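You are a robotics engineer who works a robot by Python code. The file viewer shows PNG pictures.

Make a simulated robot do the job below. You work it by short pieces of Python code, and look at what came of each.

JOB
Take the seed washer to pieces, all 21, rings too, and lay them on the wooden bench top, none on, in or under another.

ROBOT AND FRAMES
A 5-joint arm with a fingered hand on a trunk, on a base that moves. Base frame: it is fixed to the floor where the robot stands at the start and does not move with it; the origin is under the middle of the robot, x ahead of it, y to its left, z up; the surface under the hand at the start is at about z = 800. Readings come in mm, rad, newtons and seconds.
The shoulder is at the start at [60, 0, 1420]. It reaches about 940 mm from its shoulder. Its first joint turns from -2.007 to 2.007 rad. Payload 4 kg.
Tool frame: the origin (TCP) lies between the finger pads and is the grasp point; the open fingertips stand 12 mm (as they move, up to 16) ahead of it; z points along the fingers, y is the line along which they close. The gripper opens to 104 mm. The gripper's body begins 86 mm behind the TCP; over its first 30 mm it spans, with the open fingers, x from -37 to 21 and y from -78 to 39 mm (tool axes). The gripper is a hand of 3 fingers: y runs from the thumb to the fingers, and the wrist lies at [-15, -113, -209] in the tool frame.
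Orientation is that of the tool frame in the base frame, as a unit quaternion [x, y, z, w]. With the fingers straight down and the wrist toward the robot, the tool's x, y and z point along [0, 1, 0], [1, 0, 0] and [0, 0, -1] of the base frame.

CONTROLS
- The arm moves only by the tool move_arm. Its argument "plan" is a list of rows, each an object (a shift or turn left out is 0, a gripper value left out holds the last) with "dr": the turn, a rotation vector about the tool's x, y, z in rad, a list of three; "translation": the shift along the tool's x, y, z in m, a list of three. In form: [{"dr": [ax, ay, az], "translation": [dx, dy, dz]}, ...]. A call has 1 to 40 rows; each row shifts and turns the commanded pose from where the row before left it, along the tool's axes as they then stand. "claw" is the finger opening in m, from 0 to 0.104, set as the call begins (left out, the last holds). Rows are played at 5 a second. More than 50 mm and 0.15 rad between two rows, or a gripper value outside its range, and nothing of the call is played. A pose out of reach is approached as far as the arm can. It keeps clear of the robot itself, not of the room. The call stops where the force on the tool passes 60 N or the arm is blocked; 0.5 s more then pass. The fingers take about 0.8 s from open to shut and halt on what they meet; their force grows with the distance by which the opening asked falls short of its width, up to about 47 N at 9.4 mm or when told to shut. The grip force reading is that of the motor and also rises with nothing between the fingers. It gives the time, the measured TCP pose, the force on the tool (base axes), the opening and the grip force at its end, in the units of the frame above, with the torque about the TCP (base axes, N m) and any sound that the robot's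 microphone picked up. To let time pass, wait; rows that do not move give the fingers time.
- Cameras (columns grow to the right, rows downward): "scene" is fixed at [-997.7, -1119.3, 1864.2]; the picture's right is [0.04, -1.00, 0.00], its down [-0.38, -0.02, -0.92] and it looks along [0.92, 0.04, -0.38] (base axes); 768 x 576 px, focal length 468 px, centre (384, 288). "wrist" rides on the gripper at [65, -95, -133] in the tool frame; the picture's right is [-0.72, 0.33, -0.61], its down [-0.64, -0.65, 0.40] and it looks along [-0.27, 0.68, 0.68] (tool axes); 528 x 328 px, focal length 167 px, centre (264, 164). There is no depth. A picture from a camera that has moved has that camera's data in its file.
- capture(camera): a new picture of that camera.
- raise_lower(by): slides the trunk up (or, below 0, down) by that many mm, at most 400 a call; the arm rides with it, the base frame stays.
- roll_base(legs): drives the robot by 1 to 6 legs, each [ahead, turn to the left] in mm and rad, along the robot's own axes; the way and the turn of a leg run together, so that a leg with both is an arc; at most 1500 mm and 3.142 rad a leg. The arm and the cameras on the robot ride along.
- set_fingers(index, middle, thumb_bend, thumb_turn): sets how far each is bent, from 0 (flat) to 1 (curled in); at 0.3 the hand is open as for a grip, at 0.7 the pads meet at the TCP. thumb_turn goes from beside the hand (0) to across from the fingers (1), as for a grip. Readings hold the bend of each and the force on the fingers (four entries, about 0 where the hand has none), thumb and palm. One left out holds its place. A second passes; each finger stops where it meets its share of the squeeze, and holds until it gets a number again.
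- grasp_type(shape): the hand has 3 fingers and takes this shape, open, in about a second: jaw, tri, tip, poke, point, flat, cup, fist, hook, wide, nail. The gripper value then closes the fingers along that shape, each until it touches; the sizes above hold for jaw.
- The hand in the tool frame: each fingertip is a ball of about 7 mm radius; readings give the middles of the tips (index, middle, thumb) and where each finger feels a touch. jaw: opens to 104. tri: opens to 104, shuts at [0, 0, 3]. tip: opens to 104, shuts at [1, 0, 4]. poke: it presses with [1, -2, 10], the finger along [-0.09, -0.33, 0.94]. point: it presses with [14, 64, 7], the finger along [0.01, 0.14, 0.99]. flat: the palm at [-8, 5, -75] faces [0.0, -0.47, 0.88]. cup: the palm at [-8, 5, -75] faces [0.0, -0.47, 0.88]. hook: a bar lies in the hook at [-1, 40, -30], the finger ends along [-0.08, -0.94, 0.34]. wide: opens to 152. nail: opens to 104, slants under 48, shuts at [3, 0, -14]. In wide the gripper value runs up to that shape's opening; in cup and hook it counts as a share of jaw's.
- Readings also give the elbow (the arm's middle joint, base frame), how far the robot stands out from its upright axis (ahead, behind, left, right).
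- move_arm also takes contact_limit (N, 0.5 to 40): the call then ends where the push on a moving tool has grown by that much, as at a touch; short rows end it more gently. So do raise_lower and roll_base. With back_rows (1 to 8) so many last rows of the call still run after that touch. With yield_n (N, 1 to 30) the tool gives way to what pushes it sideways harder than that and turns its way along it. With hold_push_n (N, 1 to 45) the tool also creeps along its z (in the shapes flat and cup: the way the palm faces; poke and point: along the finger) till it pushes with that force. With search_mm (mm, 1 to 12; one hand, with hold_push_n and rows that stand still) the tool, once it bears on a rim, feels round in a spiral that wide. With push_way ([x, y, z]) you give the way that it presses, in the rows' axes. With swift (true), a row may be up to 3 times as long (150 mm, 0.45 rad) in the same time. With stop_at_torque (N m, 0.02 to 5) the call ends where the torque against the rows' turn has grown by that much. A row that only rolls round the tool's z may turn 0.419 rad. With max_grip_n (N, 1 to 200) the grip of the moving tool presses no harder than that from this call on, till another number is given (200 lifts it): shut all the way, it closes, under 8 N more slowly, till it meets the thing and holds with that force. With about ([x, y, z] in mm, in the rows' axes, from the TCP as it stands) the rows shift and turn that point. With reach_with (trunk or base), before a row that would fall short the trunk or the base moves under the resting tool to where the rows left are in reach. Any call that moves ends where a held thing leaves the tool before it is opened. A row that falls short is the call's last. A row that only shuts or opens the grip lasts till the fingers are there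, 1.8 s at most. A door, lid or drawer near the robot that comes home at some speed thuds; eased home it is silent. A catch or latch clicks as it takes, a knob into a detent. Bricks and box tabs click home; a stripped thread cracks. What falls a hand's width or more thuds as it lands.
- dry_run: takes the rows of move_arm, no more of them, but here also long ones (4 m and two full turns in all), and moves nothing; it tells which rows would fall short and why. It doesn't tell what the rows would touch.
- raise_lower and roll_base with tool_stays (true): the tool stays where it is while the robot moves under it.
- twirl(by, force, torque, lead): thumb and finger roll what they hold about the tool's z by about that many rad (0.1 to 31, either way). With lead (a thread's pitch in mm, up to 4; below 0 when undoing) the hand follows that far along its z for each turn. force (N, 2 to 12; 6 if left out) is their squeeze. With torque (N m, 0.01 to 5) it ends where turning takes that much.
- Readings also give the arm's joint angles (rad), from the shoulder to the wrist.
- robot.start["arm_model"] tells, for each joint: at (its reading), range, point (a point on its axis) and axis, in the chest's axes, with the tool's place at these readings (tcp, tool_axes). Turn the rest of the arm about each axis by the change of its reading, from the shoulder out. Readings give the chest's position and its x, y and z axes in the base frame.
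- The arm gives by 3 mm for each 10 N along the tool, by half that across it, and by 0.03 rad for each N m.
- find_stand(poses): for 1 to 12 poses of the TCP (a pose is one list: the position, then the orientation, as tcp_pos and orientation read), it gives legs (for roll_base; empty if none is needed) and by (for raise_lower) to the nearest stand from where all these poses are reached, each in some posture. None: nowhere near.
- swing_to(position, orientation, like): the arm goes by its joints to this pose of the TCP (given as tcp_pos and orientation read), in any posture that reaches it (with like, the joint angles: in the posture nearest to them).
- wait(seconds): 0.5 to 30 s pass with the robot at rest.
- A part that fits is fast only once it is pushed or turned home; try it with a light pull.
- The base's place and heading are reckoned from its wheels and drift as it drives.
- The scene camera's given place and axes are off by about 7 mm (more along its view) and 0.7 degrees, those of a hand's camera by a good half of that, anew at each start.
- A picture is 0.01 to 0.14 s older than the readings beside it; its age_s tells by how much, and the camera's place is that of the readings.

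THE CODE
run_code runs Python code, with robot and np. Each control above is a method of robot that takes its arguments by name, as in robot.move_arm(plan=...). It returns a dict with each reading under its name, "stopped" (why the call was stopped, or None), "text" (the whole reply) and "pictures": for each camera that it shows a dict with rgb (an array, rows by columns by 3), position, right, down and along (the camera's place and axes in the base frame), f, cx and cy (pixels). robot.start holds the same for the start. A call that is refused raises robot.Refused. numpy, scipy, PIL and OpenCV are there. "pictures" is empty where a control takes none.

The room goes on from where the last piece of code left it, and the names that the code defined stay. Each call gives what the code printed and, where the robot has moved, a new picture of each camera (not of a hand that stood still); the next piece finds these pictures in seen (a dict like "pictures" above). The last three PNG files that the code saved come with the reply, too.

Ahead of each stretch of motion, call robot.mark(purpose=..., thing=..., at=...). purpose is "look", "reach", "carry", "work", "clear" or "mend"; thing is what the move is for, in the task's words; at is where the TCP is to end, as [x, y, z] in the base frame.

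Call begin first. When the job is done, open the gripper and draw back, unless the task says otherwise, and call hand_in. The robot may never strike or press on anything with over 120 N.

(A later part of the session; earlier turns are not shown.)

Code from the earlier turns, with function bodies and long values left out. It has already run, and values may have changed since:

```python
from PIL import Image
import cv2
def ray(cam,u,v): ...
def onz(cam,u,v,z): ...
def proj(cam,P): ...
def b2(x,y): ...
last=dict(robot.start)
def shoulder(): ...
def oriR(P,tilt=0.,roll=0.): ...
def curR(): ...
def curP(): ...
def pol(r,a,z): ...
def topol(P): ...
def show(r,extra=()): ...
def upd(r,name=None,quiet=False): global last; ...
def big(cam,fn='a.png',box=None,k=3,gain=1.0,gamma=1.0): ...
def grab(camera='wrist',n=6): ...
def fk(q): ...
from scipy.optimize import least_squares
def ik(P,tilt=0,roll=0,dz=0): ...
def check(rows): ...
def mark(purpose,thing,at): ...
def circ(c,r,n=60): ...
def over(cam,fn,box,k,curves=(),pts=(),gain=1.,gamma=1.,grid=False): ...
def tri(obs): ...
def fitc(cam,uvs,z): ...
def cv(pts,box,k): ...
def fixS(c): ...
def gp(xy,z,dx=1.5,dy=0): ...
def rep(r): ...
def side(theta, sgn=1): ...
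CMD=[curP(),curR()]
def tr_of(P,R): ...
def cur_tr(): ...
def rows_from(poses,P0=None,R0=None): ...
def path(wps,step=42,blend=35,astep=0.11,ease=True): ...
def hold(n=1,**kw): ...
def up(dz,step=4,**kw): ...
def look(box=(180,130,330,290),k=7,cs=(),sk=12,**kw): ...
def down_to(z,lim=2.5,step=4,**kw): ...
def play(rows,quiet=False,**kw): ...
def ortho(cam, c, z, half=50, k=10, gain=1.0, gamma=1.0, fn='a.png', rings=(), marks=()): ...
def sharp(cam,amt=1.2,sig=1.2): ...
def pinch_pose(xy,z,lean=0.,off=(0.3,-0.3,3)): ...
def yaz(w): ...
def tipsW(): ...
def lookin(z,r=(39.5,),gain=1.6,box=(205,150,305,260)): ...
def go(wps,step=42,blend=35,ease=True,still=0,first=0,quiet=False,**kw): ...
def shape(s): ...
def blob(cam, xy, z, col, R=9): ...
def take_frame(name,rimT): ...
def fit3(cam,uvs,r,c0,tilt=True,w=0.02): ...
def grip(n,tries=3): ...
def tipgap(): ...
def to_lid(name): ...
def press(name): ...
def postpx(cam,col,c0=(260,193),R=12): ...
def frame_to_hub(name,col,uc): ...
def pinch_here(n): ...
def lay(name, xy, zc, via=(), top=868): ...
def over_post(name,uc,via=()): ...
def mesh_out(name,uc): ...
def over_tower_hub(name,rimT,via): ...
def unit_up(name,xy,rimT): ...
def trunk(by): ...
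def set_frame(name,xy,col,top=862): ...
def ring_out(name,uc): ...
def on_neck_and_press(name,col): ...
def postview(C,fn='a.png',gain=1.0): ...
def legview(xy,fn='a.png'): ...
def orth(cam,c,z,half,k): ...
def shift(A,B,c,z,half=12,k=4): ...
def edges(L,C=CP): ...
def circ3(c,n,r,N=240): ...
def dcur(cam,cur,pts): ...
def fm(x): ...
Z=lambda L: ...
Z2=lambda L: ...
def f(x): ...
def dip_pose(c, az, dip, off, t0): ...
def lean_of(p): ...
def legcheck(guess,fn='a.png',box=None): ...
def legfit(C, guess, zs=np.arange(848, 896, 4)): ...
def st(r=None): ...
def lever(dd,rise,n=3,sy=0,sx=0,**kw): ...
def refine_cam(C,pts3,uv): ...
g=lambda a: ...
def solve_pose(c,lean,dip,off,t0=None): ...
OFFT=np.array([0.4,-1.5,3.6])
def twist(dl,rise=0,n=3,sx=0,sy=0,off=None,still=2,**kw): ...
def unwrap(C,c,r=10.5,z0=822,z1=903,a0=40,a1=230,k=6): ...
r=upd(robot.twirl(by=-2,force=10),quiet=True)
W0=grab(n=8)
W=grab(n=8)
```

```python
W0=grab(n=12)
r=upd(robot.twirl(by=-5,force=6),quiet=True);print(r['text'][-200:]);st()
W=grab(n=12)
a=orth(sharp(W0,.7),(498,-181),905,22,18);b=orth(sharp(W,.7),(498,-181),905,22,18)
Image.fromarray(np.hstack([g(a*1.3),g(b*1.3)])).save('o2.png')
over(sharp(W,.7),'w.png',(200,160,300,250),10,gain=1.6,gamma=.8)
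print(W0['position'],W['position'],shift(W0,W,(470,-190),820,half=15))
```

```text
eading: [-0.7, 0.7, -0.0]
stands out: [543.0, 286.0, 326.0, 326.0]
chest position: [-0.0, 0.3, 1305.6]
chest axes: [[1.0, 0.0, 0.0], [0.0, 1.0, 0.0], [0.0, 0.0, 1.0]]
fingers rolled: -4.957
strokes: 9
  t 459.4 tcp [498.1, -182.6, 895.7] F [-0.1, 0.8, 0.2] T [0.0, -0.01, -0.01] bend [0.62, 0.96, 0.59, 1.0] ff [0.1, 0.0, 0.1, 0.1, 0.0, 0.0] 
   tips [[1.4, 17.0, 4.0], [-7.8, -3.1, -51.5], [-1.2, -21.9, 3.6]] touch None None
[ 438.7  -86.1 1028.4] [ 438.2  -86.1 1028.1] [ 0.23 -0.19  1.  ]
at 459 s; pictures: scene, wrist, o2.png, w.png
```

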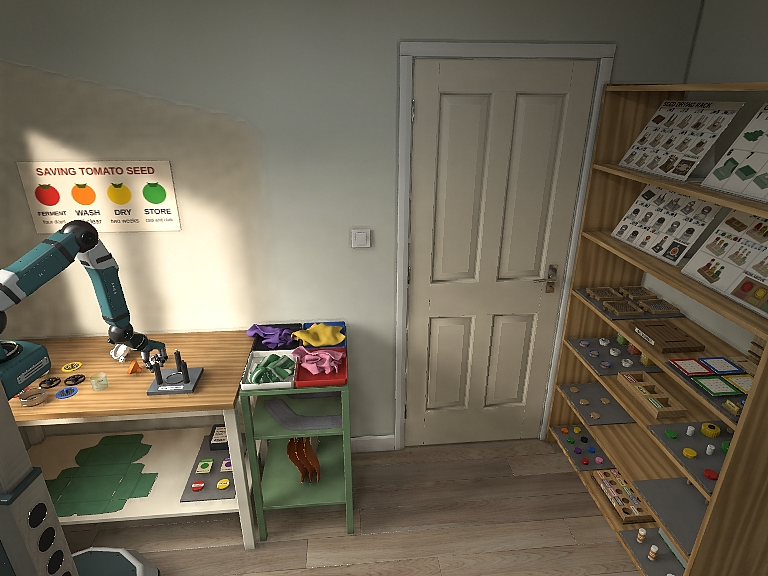

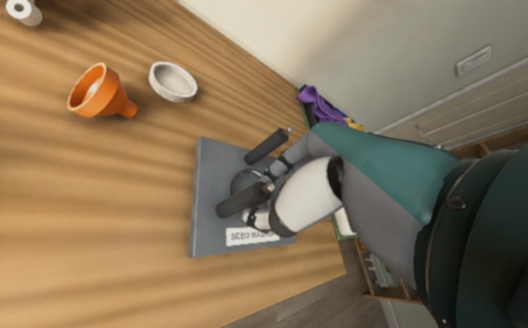

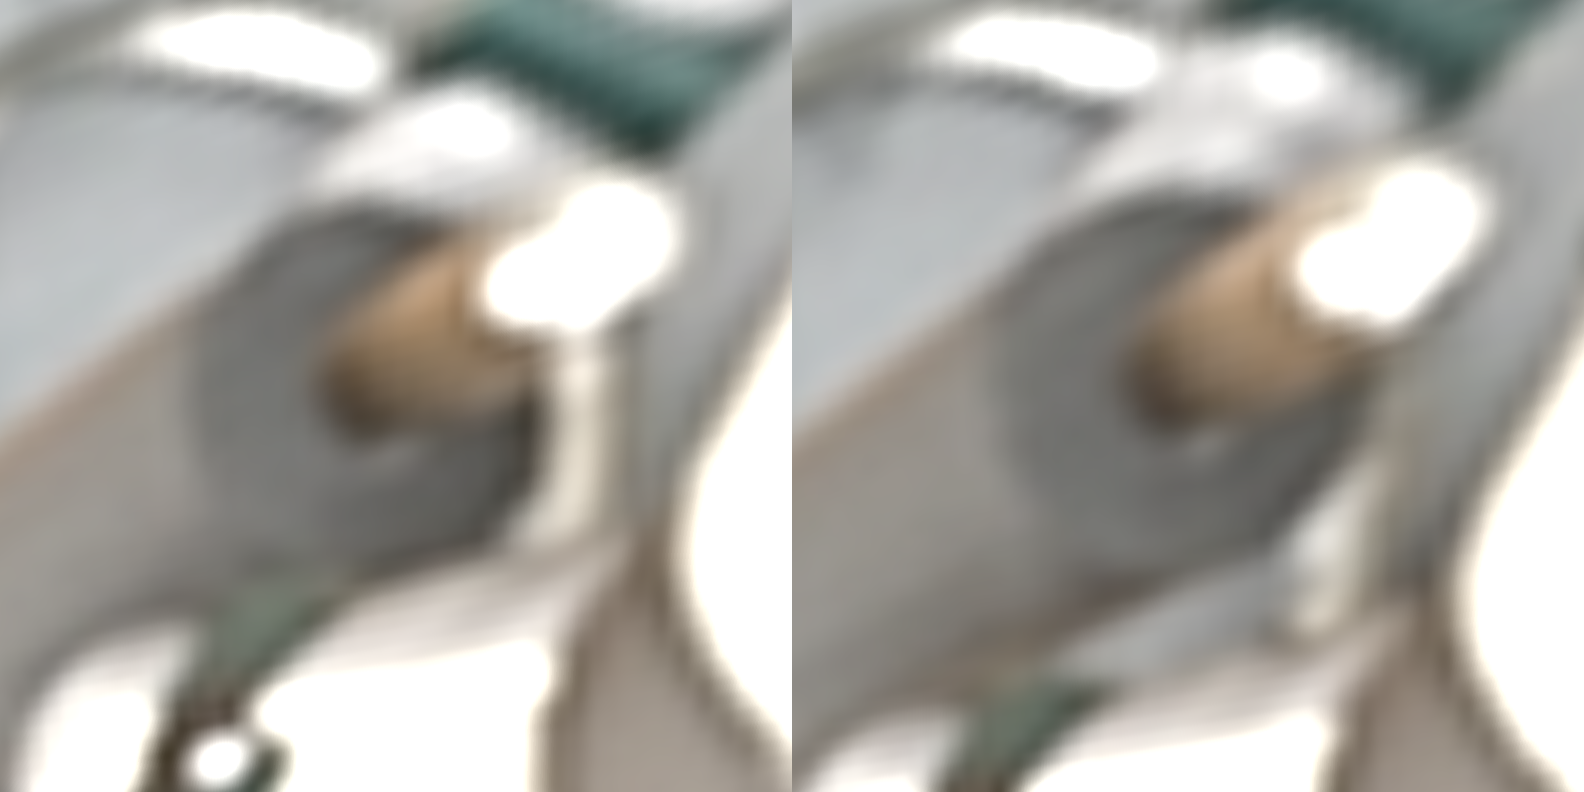

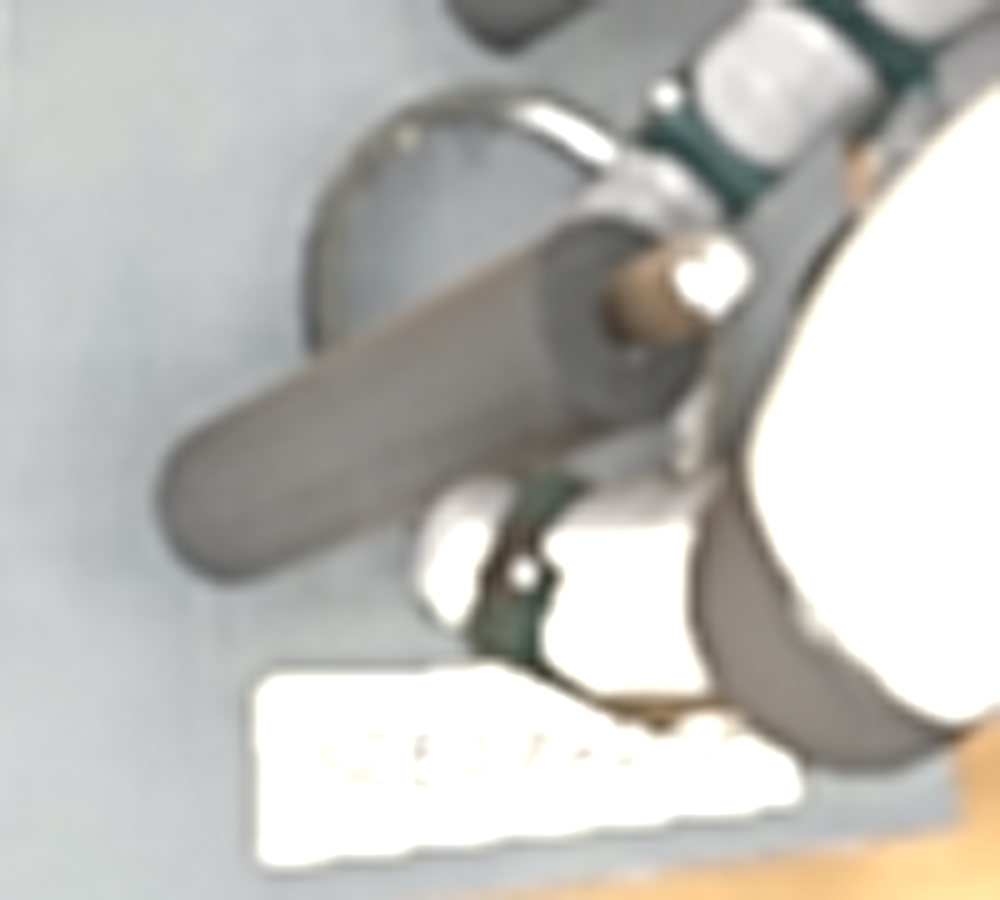

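```python
CMD[:]=[curP(),curR()]
mark('work','leg',[498,-182,920])
up(26,step=13,claw=0.026)
down_to(912,lim=1.5,step=3,claw=0.011,first=1);st()
print(np.round(tipsW(),1))
W=grab(n=8);over(sharp(W,.7),'w.png',(200,160,300,250),10,gain=1.6,gamma=.8)
```

```text
t 460.3 tcp [498.4, -182.2, 921.9] err [0.3 0.4 0.2] [2. 1. 0.] F [0.4, 1.3, 0.1] T [-0.01, 0.02, 0.01] w 26.7 ff [0.0, 0.0, 0.1, 0.1, 0.0, 0.0]
t 462.5 tcp [498.5, -183.6, 917.3] err [ 0.4 -1.   0. ] [2. 1. 0.] F [-0.2, 0.1, 0.4] T [0.02, -0.01, -0.01] w 11.2 ff [0.1, 0.0, 0.0, 0.1, 1.1, 0.0]
  !! touch: [-, -, [1.2, -11.6, 10.0]]
  !! stopped in row 5: the force on the tool changed by as much as was asked; the commanded pose now lies on the row's line, as far along as the tool got
  t 462.5 tcp [498.5, -183.6, 917.3] F [-0.2, 0.1, 0.4] T [0.02, -0.01, -0.01] bend [0.66, 0.93, 0.66, 1.0] ff [0.1, 0.0, 0.0, 0.1, 1.1, 0.0] 
   tips [[1.0, 11.9, 4.6], [-9.0, -4.7, -46.5], [-0.3, -14.4, 3.6]] touch [None, None, [1.2, -11.6, 10.0]] None
[[ 509.8 -187.6  912.7]
 [ 490.6 -189.8  963.8]
 [ 485.2 -178.   913.7]]
at 462 s; pictures: scene, wrist, w.png
```

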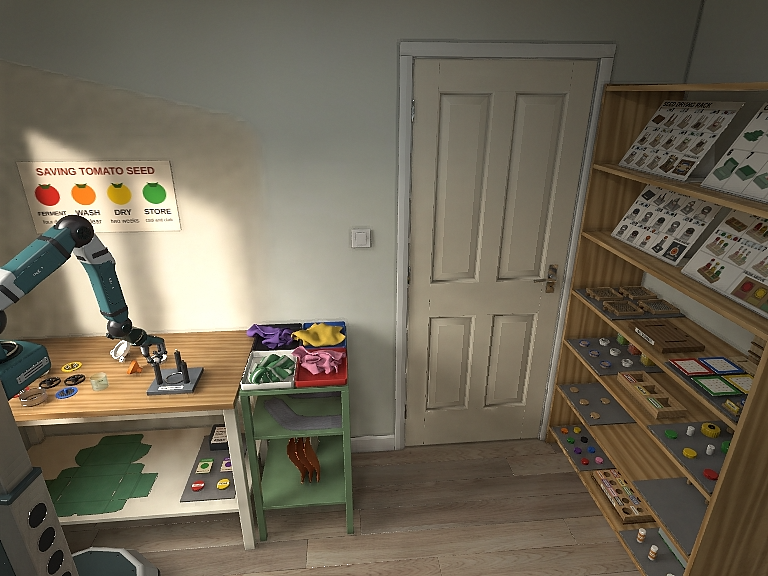

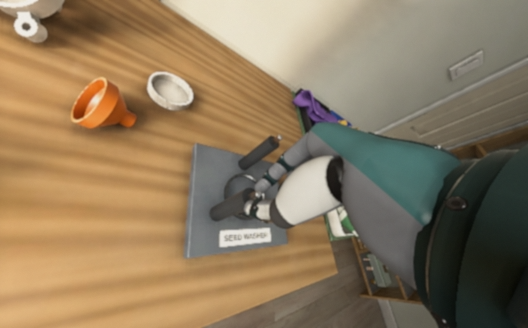

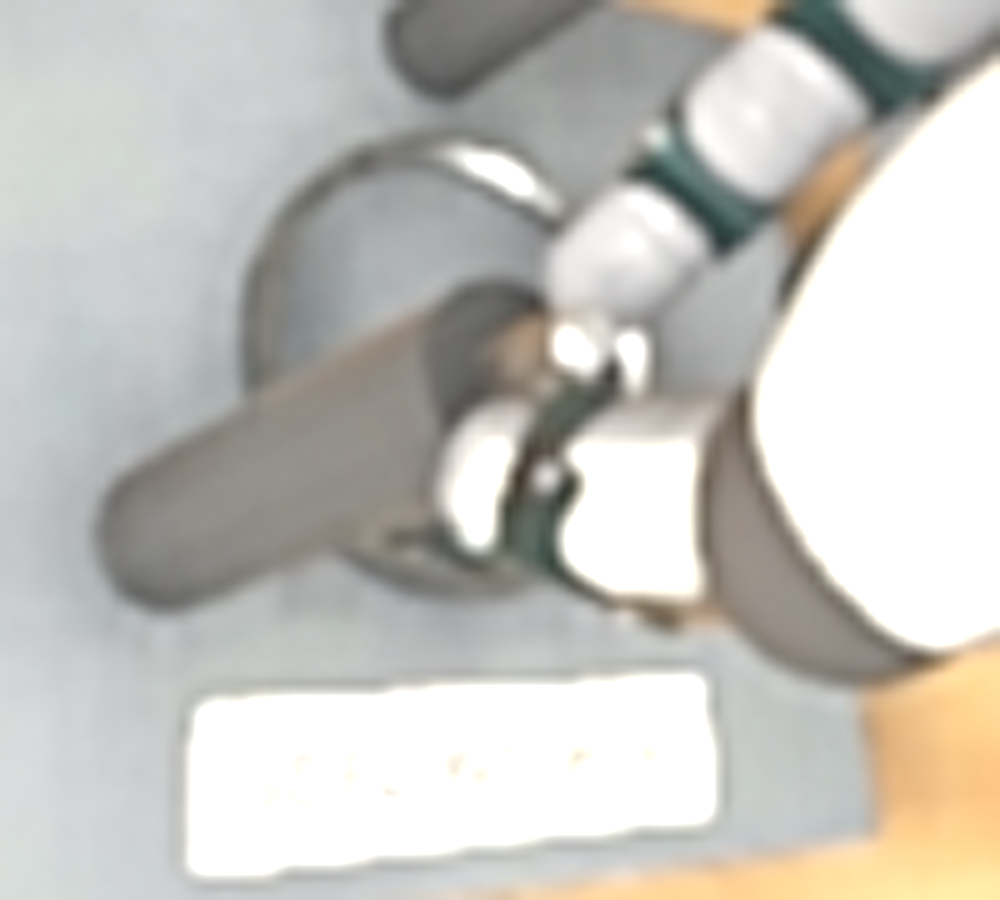

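```python
c=curP()+curR()@OFFT;print(c)
ortho(sharp(W,.7),c[:2],907.3,half=25,k=18,gain=1.8,gamma=.9,fn='o.png',rings=(10.7,4))
```

```text
[ 497.29 -182.62  913.7 ]
at 462 s; pictures: o.png
```

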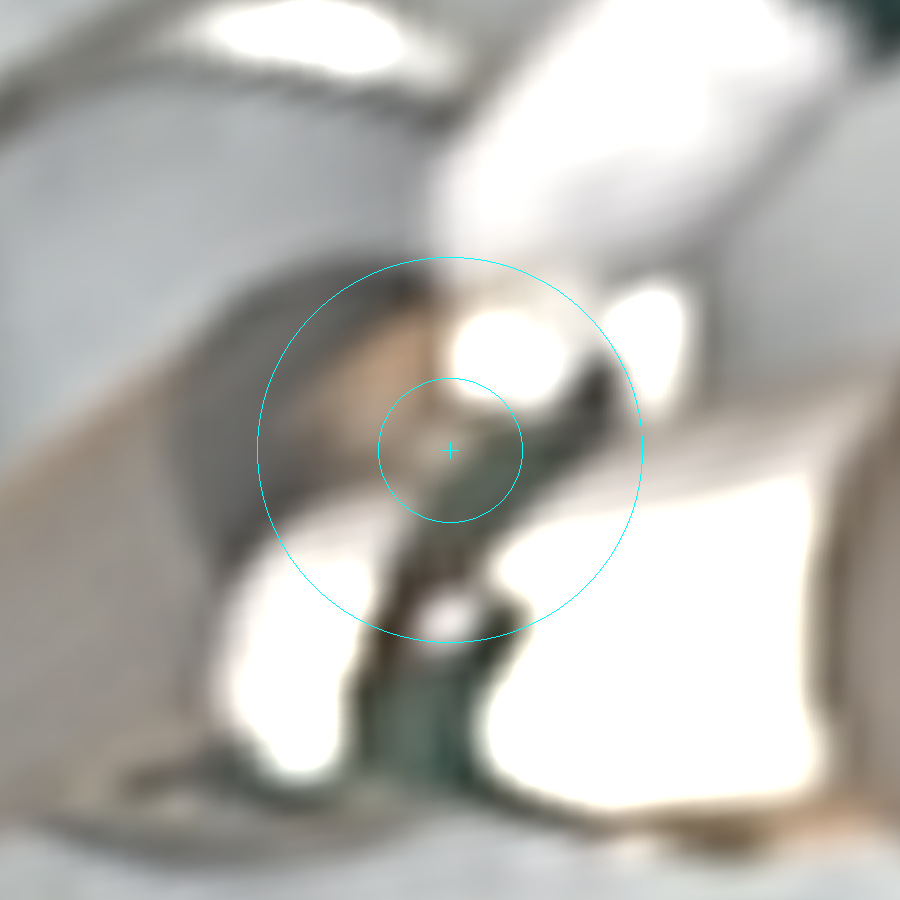

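```python
P=CMD[0].copy()
go([[P[0]+0.3,P[1]+2.6,P[2]+3,0,0]],ease=False,claw=0.014)
W0=grab(n=8)
r=upd(robot.twirl(by=-12,force=5,lead=-1.25),quiet=True);print(r['text'][-160:]);st()
```

```text
t 463.1 tcp [498.4, -180.0, 920.0] err [-0.   0.  -0.3] [-0. -0. -1.] F [1.1, 0.4, 0.1] T [0.01, 0.0, -0.01] w 16.5 ff [0.0, 0.0, 0.1, 0.0, 0.1, 0.0]
[-0.0, 0.2, 1305.6]
chest axes: [[1.0, 0.0, 0.0], [0.0, 1.0, 0.0001], [0.0, -0.0001, 1.0]]
fingers rolled: 0.0
strokes: 0
stopped: the wrist has no room to roll
  t 466.0 tcp [498.4, -179.9, 919.7] F [-0.39, -0.55, 0.13] T [0.0, 0.02, 0.02] bend [0.69, 1.0, 0.67, 1.0] ff [4.2, 0.0, 0.0, 0.1, 4.5, 0.0] 
   tips [[1.3, 7.5, 4.0], [-9.3, -3.9, -56.8], [-0.4, -11.4, 3.0]] touch [[1.5, 3.4, 3.9], None, [0.4, -5.6, 2.7]] None
at 466 s; pictures: scene, wrist
```

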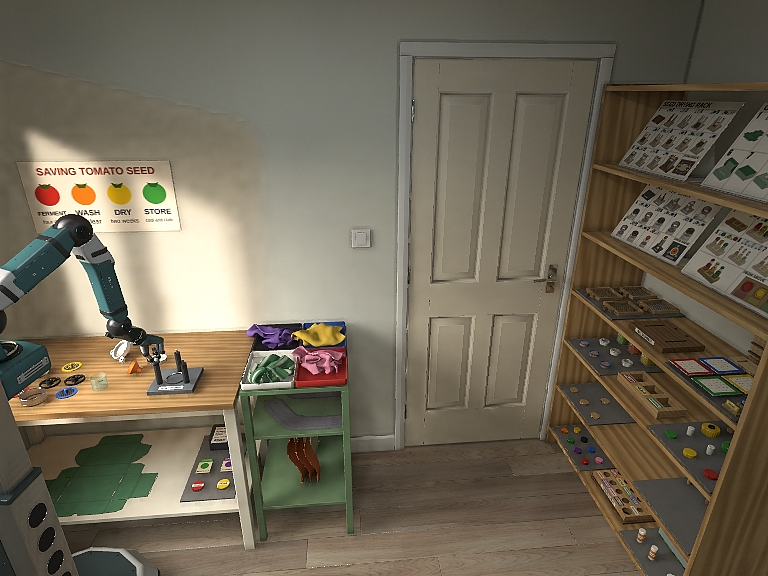

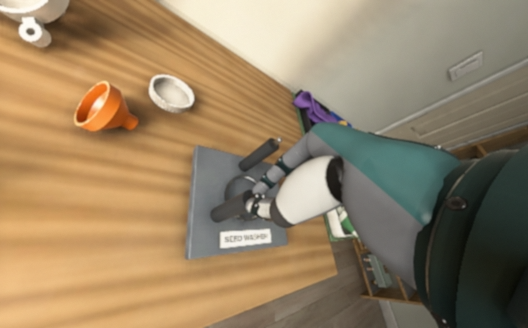

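```python
W0=grab(n=10)
r=upd(robot.twirl(by=-12,force=5),quiet=True);print(r['text'][-160:]);st()
W=grab(n=10)
a=orth(sharp(W0,.7),(498,-180),907,25,16);b=orth(sharp(W,.7),(498,-180),907,25,16)
Image.fromarray(np.hstack([g(a*1.3),g(b*1.3)])).save('o2.png')
a=orth(sharp(W0,.7),(498,-180),820,30,13);b=orth(sharp(W,.7),(498,-180),820,30,13)
Image.fromarray(np.hstack([g(a*1.3),g(b*1.3)])).save('o.png')
print(W0['position'],W['position'],shift(W0,W,(470,-190),820,half=15))
```

```text
t axes: [[1.0, 0.0, 0.0], [0.0, 1.0, 0.0], [0.0, 0.0, 1.0]]
fingers rolled: -1.379
strokes: 2
stopped: it turns too hard, or the strokes slip, at about 0.02 N m
  t 471.0 tcp [498.1, -180.3, 920.0] F [-0.4, -0.3, -0.3] T [0.01, 0.05, -0.01] bend [0.67, 0.95, 0.66, 1.0] ff [0.1, 0.0, 0.0, 0.0, 0.0, 0.0] 
   tips [[6.3, 12.5, 4.6], [-8.7, -3.2, -49.5], [-4.0, -14.0, 2.9]] touch None None
[ 438.9  -84.  1051.4] [ 438.7  -84.3 1051.8] [0.   0.   0.99]
at 471 s; pictures: scene, wrist, o2.png, o.png
```

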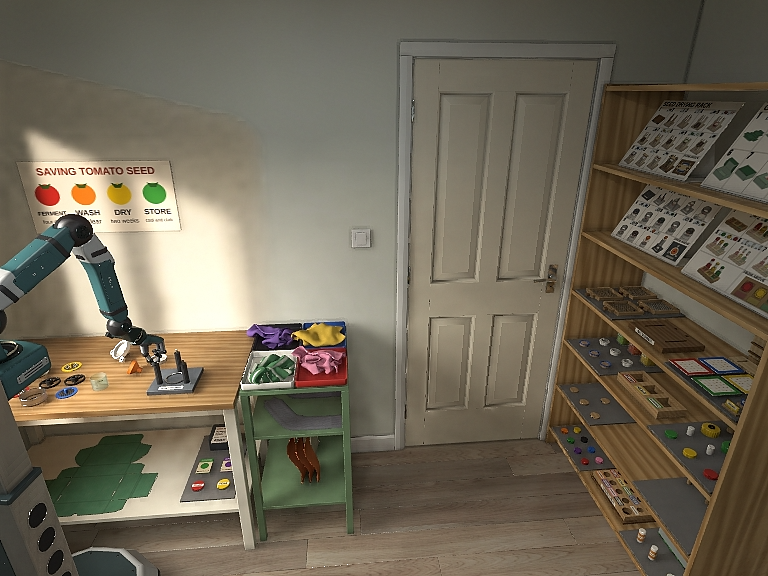

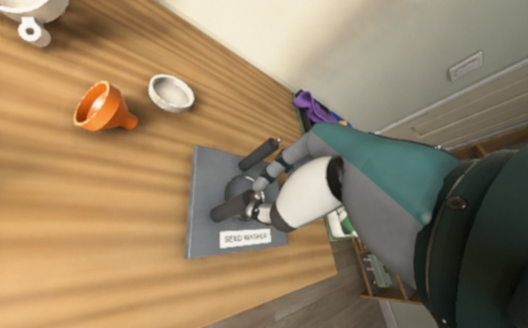

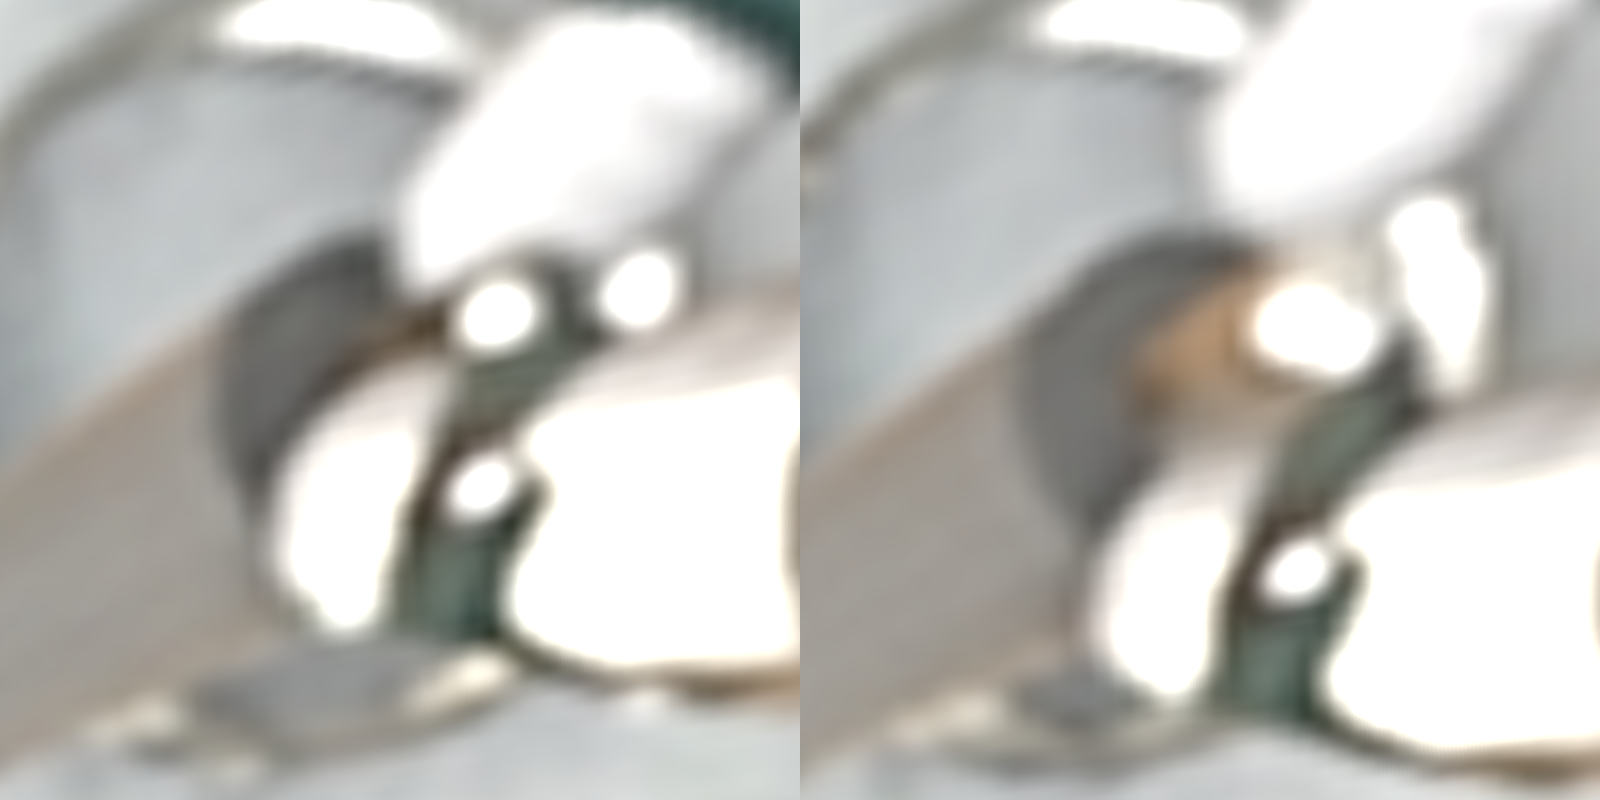

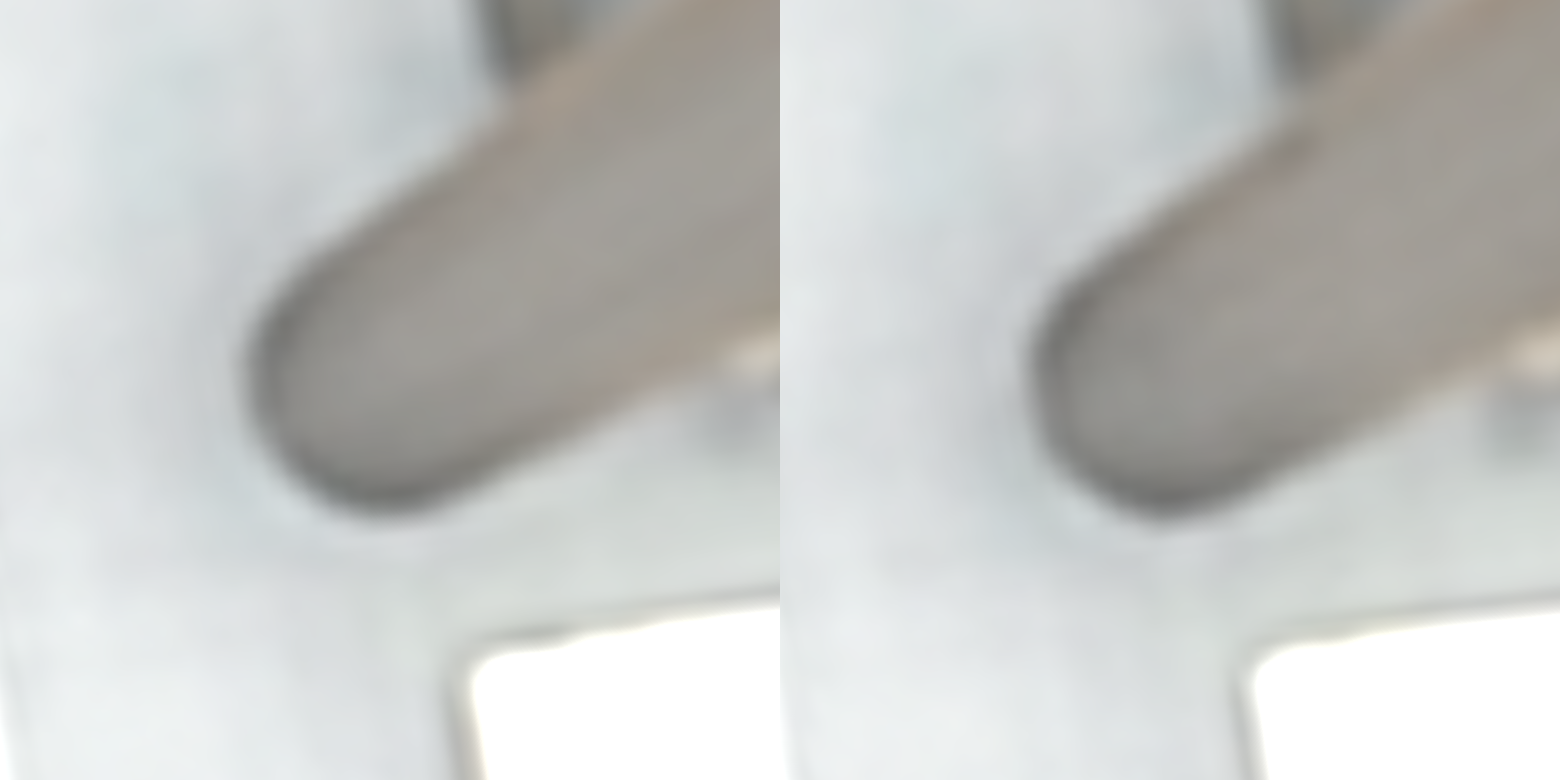

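```python
def topshift(A,B,c,z):
    # rise of the leg from the shift of its top's near edge and its pin, less the plate's shift
    k=10;half=16;a=orth(A,c,z,half,k).mean(2);b=orth(B,c,z,half,k).mean(2)
    i,j=np.mgrid[0:320,0:320];X=half-(i+.5)/k;Y=half-(j+.5)/k
    d=np.array(A['position'][:2])-c;hz=A['position'][2]-z;D=np.linalg.norm(d);d/=D
    m=((np.hypot(X,Y)<13)&(X*d[0]+Y*d[1]>-1)&(Y>-2+0*X)&(X>-4)).astype(np.uint8)
    M=np.eye(2,3,dtype=np.float32)
    cc,M=cv2.findTransformECC(np.clip(a,0,110),np.clip(b,0,110),M,cv2.MOTION_TRANSLATION,(3,200,1e-6),m,3)
    s=np.array([-M[1,2]/k,-M[0,2]/k]);ps=shift(A,B,np.array(c)+[-28,-10],820,half=15)
    return round(float(-(s-ps[:2])@d*hz/D),2),np.round(s,2),ps,round(cc,3)
def spin(by=-7,force=6,z=908):
    global WA
    r=upd(robot.twirl(by=by,force=force),quiet=True);t=r['text'];print(t[t.find('fingers rolled'):].replace('\n',' | '),r.get('sound'));
    B=grab(n=10);c=(curP()+curR()@OFFT)[:2]
    try: print('  rise',topshift(WA,B,c,z))
    except Exception as e: print('  no fit',str(e)[:60])
    Image.fromarray(np.hstack([g(orth(sharp(X,.7),c,z,25,16)*1.3) for X in (WA,B)])).save('o2.png')
    WA=B;return r
P=CMD[0].copy()
go([[P[0],P[1]-0.6,902.5,0,0]],step=10,first=2,claw=0.028,ease=False)
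WA=grab(n=10)
spin()
over(sharp(WA,.7),'w.png',(200,160,300,250),10,gain=1.6,gamma=.8)
```

```text
t 472.7 tcp [498.4, -180.5, 901.5] err [-0.   0.1 -1. ] [-0.  0.  0.] F [-0.3, 0.0, 0.6] T [0.01, -0.03, -0.01] w 28.1 ff [0.1, 0.0, 0.0, 0.0, 0.0, 0.0]
fingers rolled: -6.929 | strokes: 12 None
  rise (1.02, array([ 0.3 , -0.73], dtype=float32), array([-0.22,  0.04,  1.  ]), 0.982)
at 499 s; pictures: scene, wrist, o2.png, w.png
```

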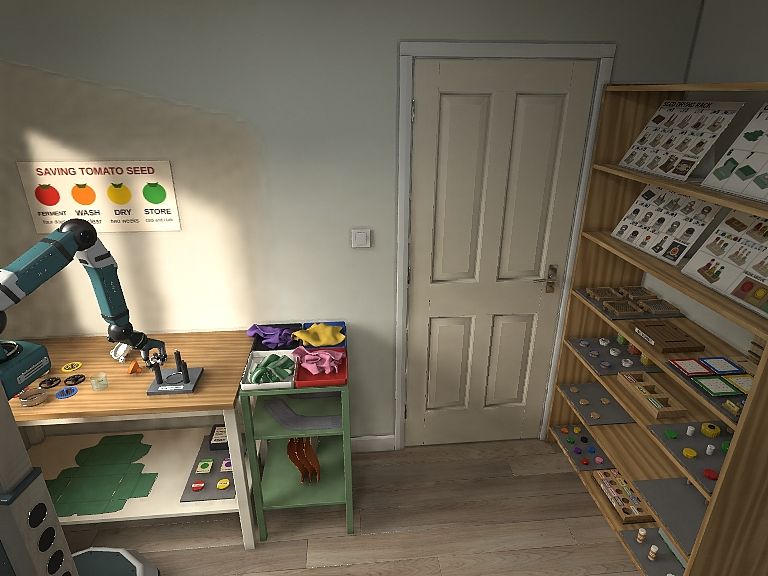

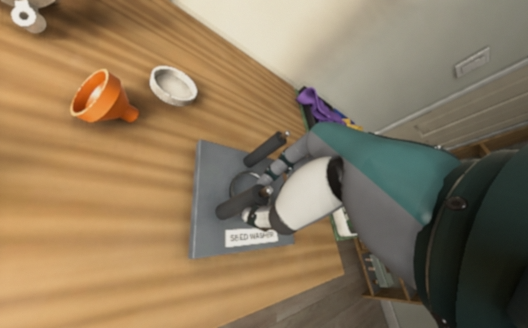

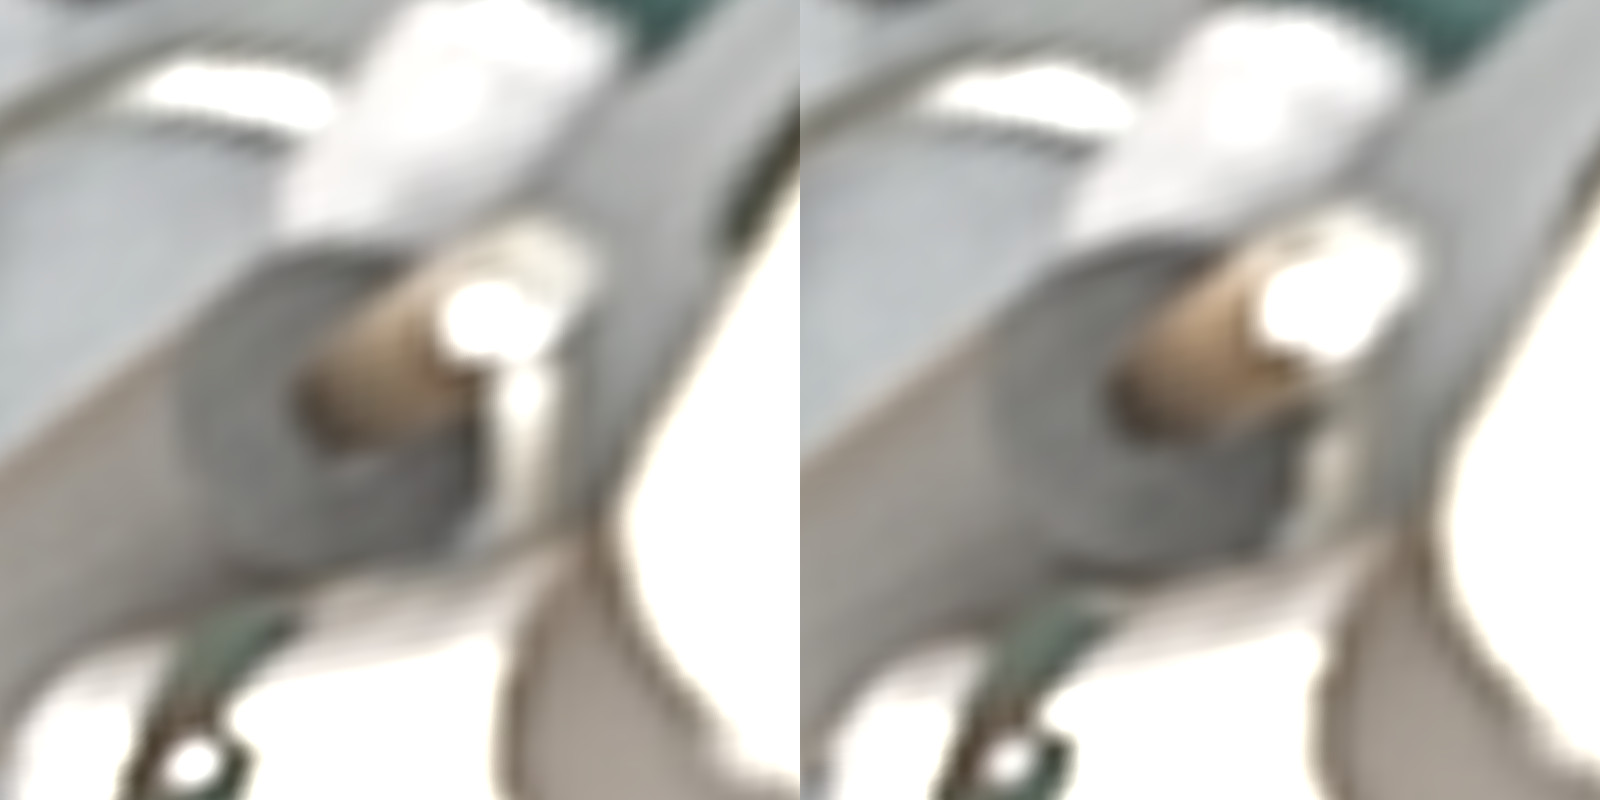

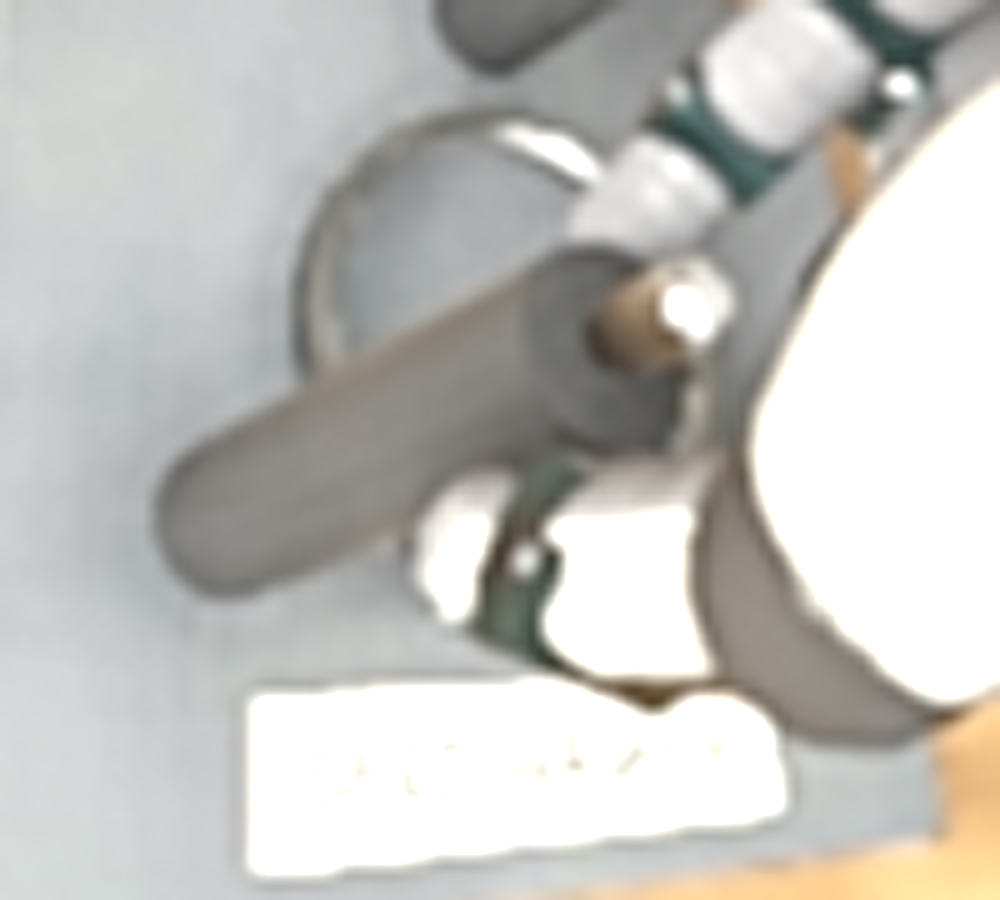

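```python
def spin(by=-7,force=6,z=908):
    global WA
    r=upd(robot.twirl(by=by,force=force),quiet=True);t=r['text'];print(t[t.find('fingers rolled'):].replace('\n',' | '),r.get('sound') or '',[l for l in t.split('\n') if 'sound' in l or 'heard' in l]);
    B=grab(n=10);c=(curP()+curR()@OFFT)[:2];res=None
    try: res=topshift(WA,B,c,z);print('  rise',res)
    except Exception as e: print('  no fit',str(e)[:60])
    Image.fromarray(np.hstack([g(orth(sharp(X,.7),c,z,25,16)*1.3) for X in (WA,B)])).save('o2.png')
    WA=B;return (res[0] if res and not r['stopped'] else None)
tot=2.2
for k in range(3):
    d=spin(z=906+tot)
    if d is None or d<0.6 or d>1.6: break
    tot+=d
print(tot)
over(sharp(WA,.7),'w.png',(200,160,300,250),10,gain=1.6,gamma=.8)
```

```text
fingers rolled: -6.964 | strokes: 11  []
  rise (1.28, array([ 0.72, -0.91], dtype=float32), array([ 0., -0.,  1.]), 0.987)
fingers rolled: -7.086 | strokes: 7  []
  no fit OpenCV(4.12.0) /io/opencv/modules/video/src/ecc.cpp:589: err
3.4800000000000004
at 541 s; pictures: scene, wrist, o2.png, w.png
```

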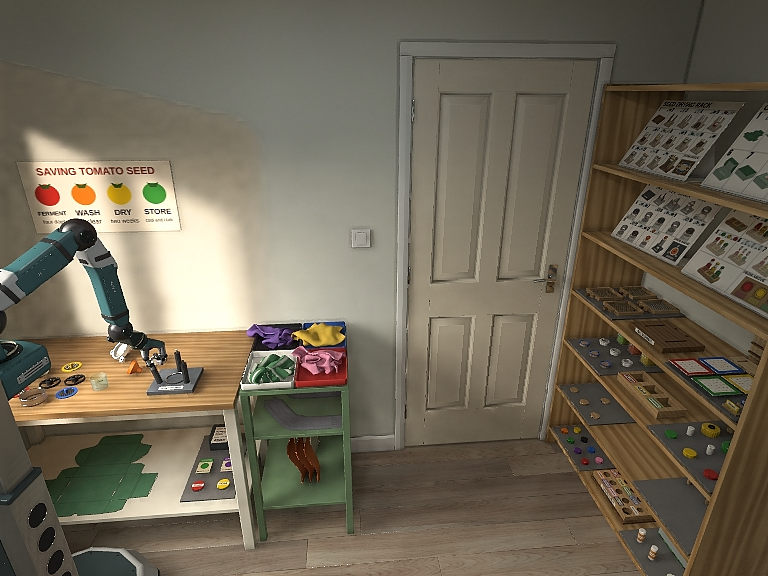

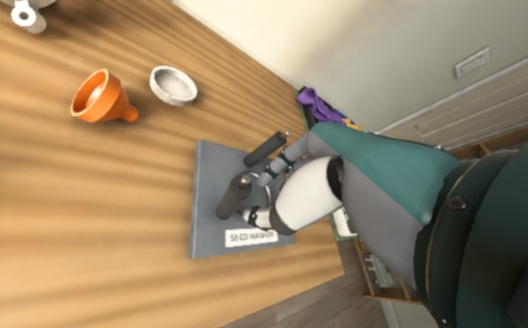

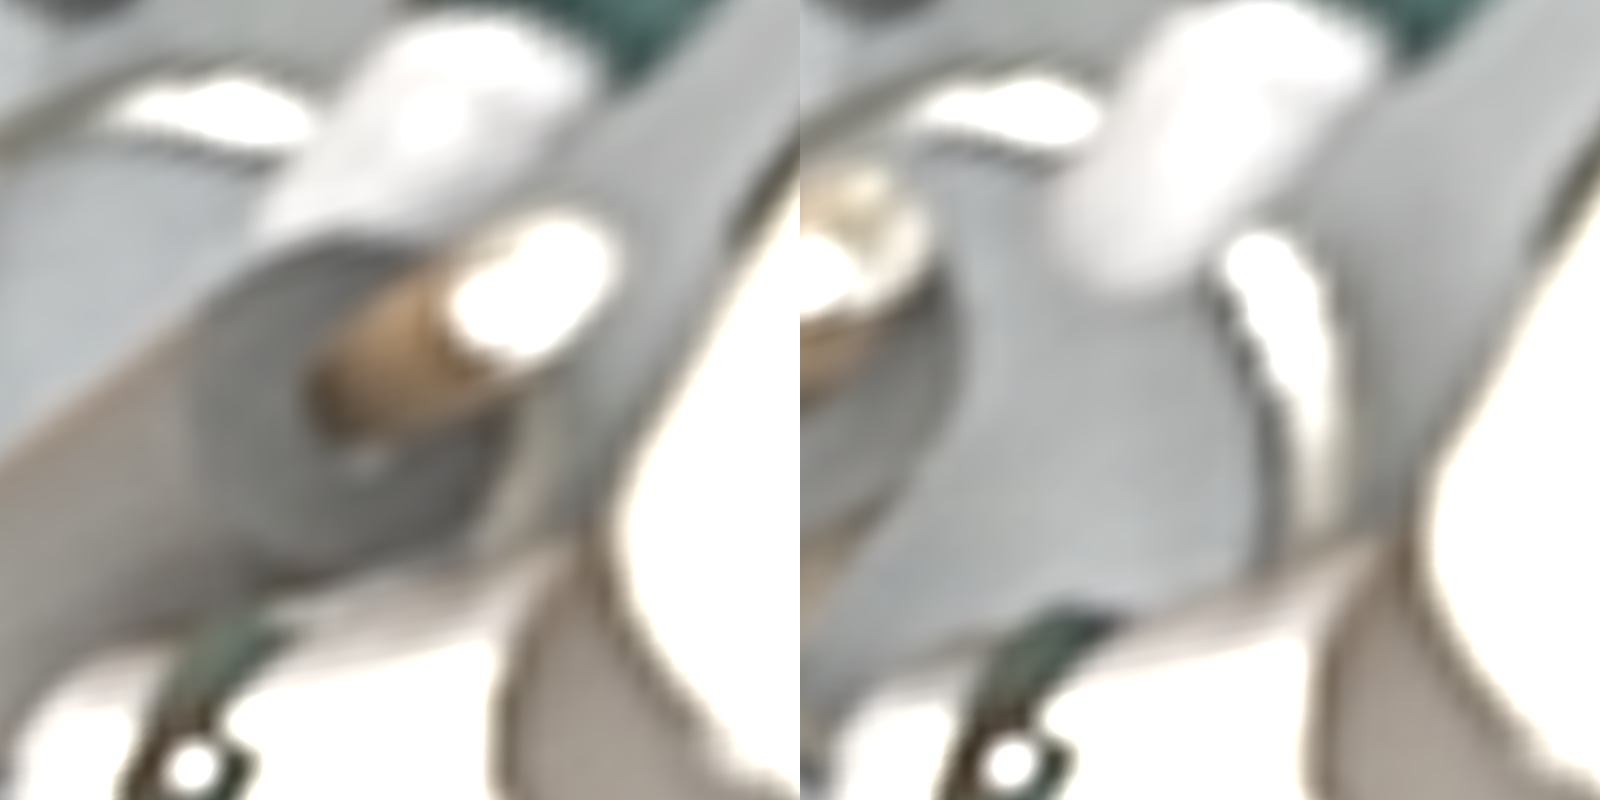

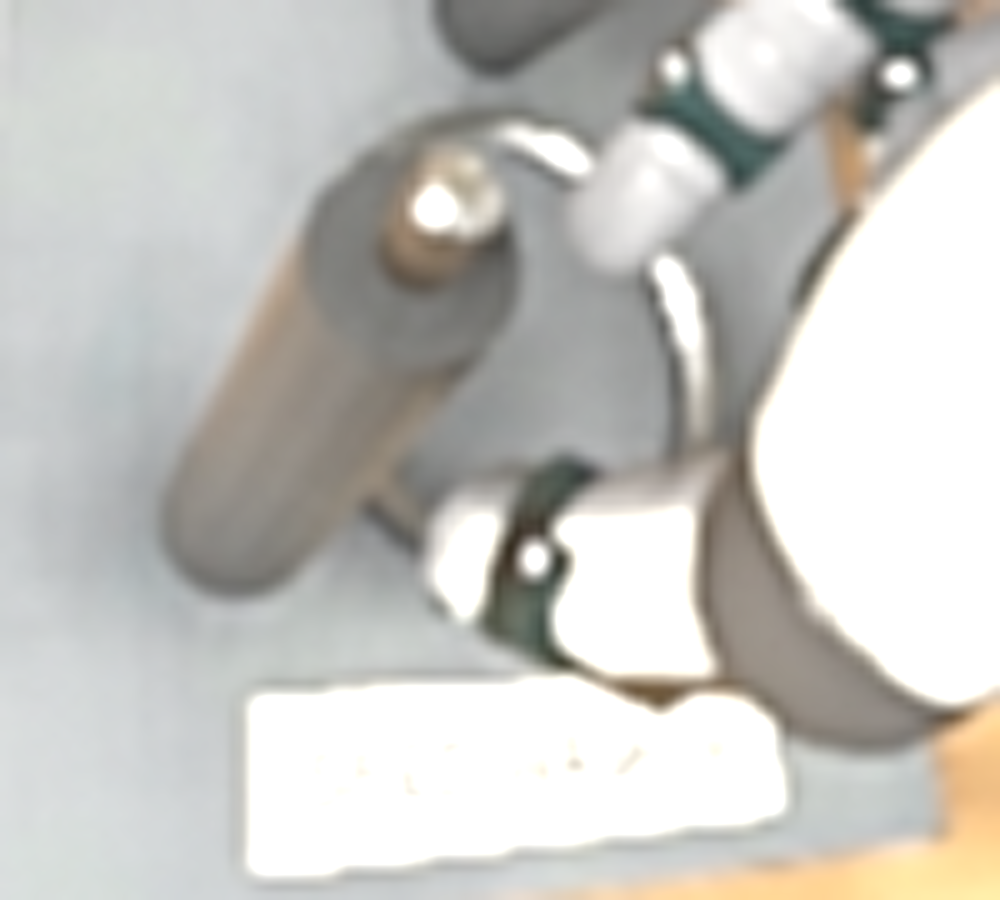

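```python
Z=lambda L:np.array(L)/10+[200,160]
ptop=Z([(305,245),(312,205),(345,168),(330,320),(375,358),(430,368),(480,350),(512,300),(519,255)])
pbot=Z([(163,520),(172,565),(205,592),(245,598),(280,582)])
def legm(x):
    n=np.array([x[2],x[3],1.]);n/=np.linalg.norm(n);b=np.array([x[0],x[1],823.5]);return b,n
def f(x):
    b,n=legm(x);return np.r_[dcur(WA,circ3(b+86*n,n,10.7),ptop),dcur(WA,circ3(b,n,10.7),pbot)]
s=least_squares(f,[498,-179,.1,.2]);b,n=legm(s.x);print(s.cost,b,n,np.degrees(np.arccos(n[2])),np.degrees(np.arctan2(n[1],n[0])),b+86*n)
over(sharp(WA,.7),'w.png',(200,160,300,250),10,gain=1.6,gamma=.8,curves=[circ3(b+h*n,n,r) for h,r in((0,10.7),(86,10.7),(100,4))])
S=fixS(grab('scene',n=8));over(sharp(S,.3),'s.png',(130,335,210,400),12,gain=1.3,gamma=.8,curves=[circ3(b+h*n,n,r) for h,r in((0,10.7),(86,10.7),(100,4))])
print(curP(),last['fingertips'],last['finger forces'])
```

```text
0.5301733424964 [ 497.83 -178.81  823.5 ] [0.03 0.27 0.96] 15.979173967246924 82.72025755954834 [ 500.83 -155.33  906.18]
[ 498.2 -180.8  901.9] [[4.2, 20.3, 3.0], [-8.6, -2.5, -51.4], [-3.3, -20.4, 3.7]] [0.1, 0.1, 0.0, 0.0, 0.0, 0.0]
at 541 s; pictures: w.png, s.png
```

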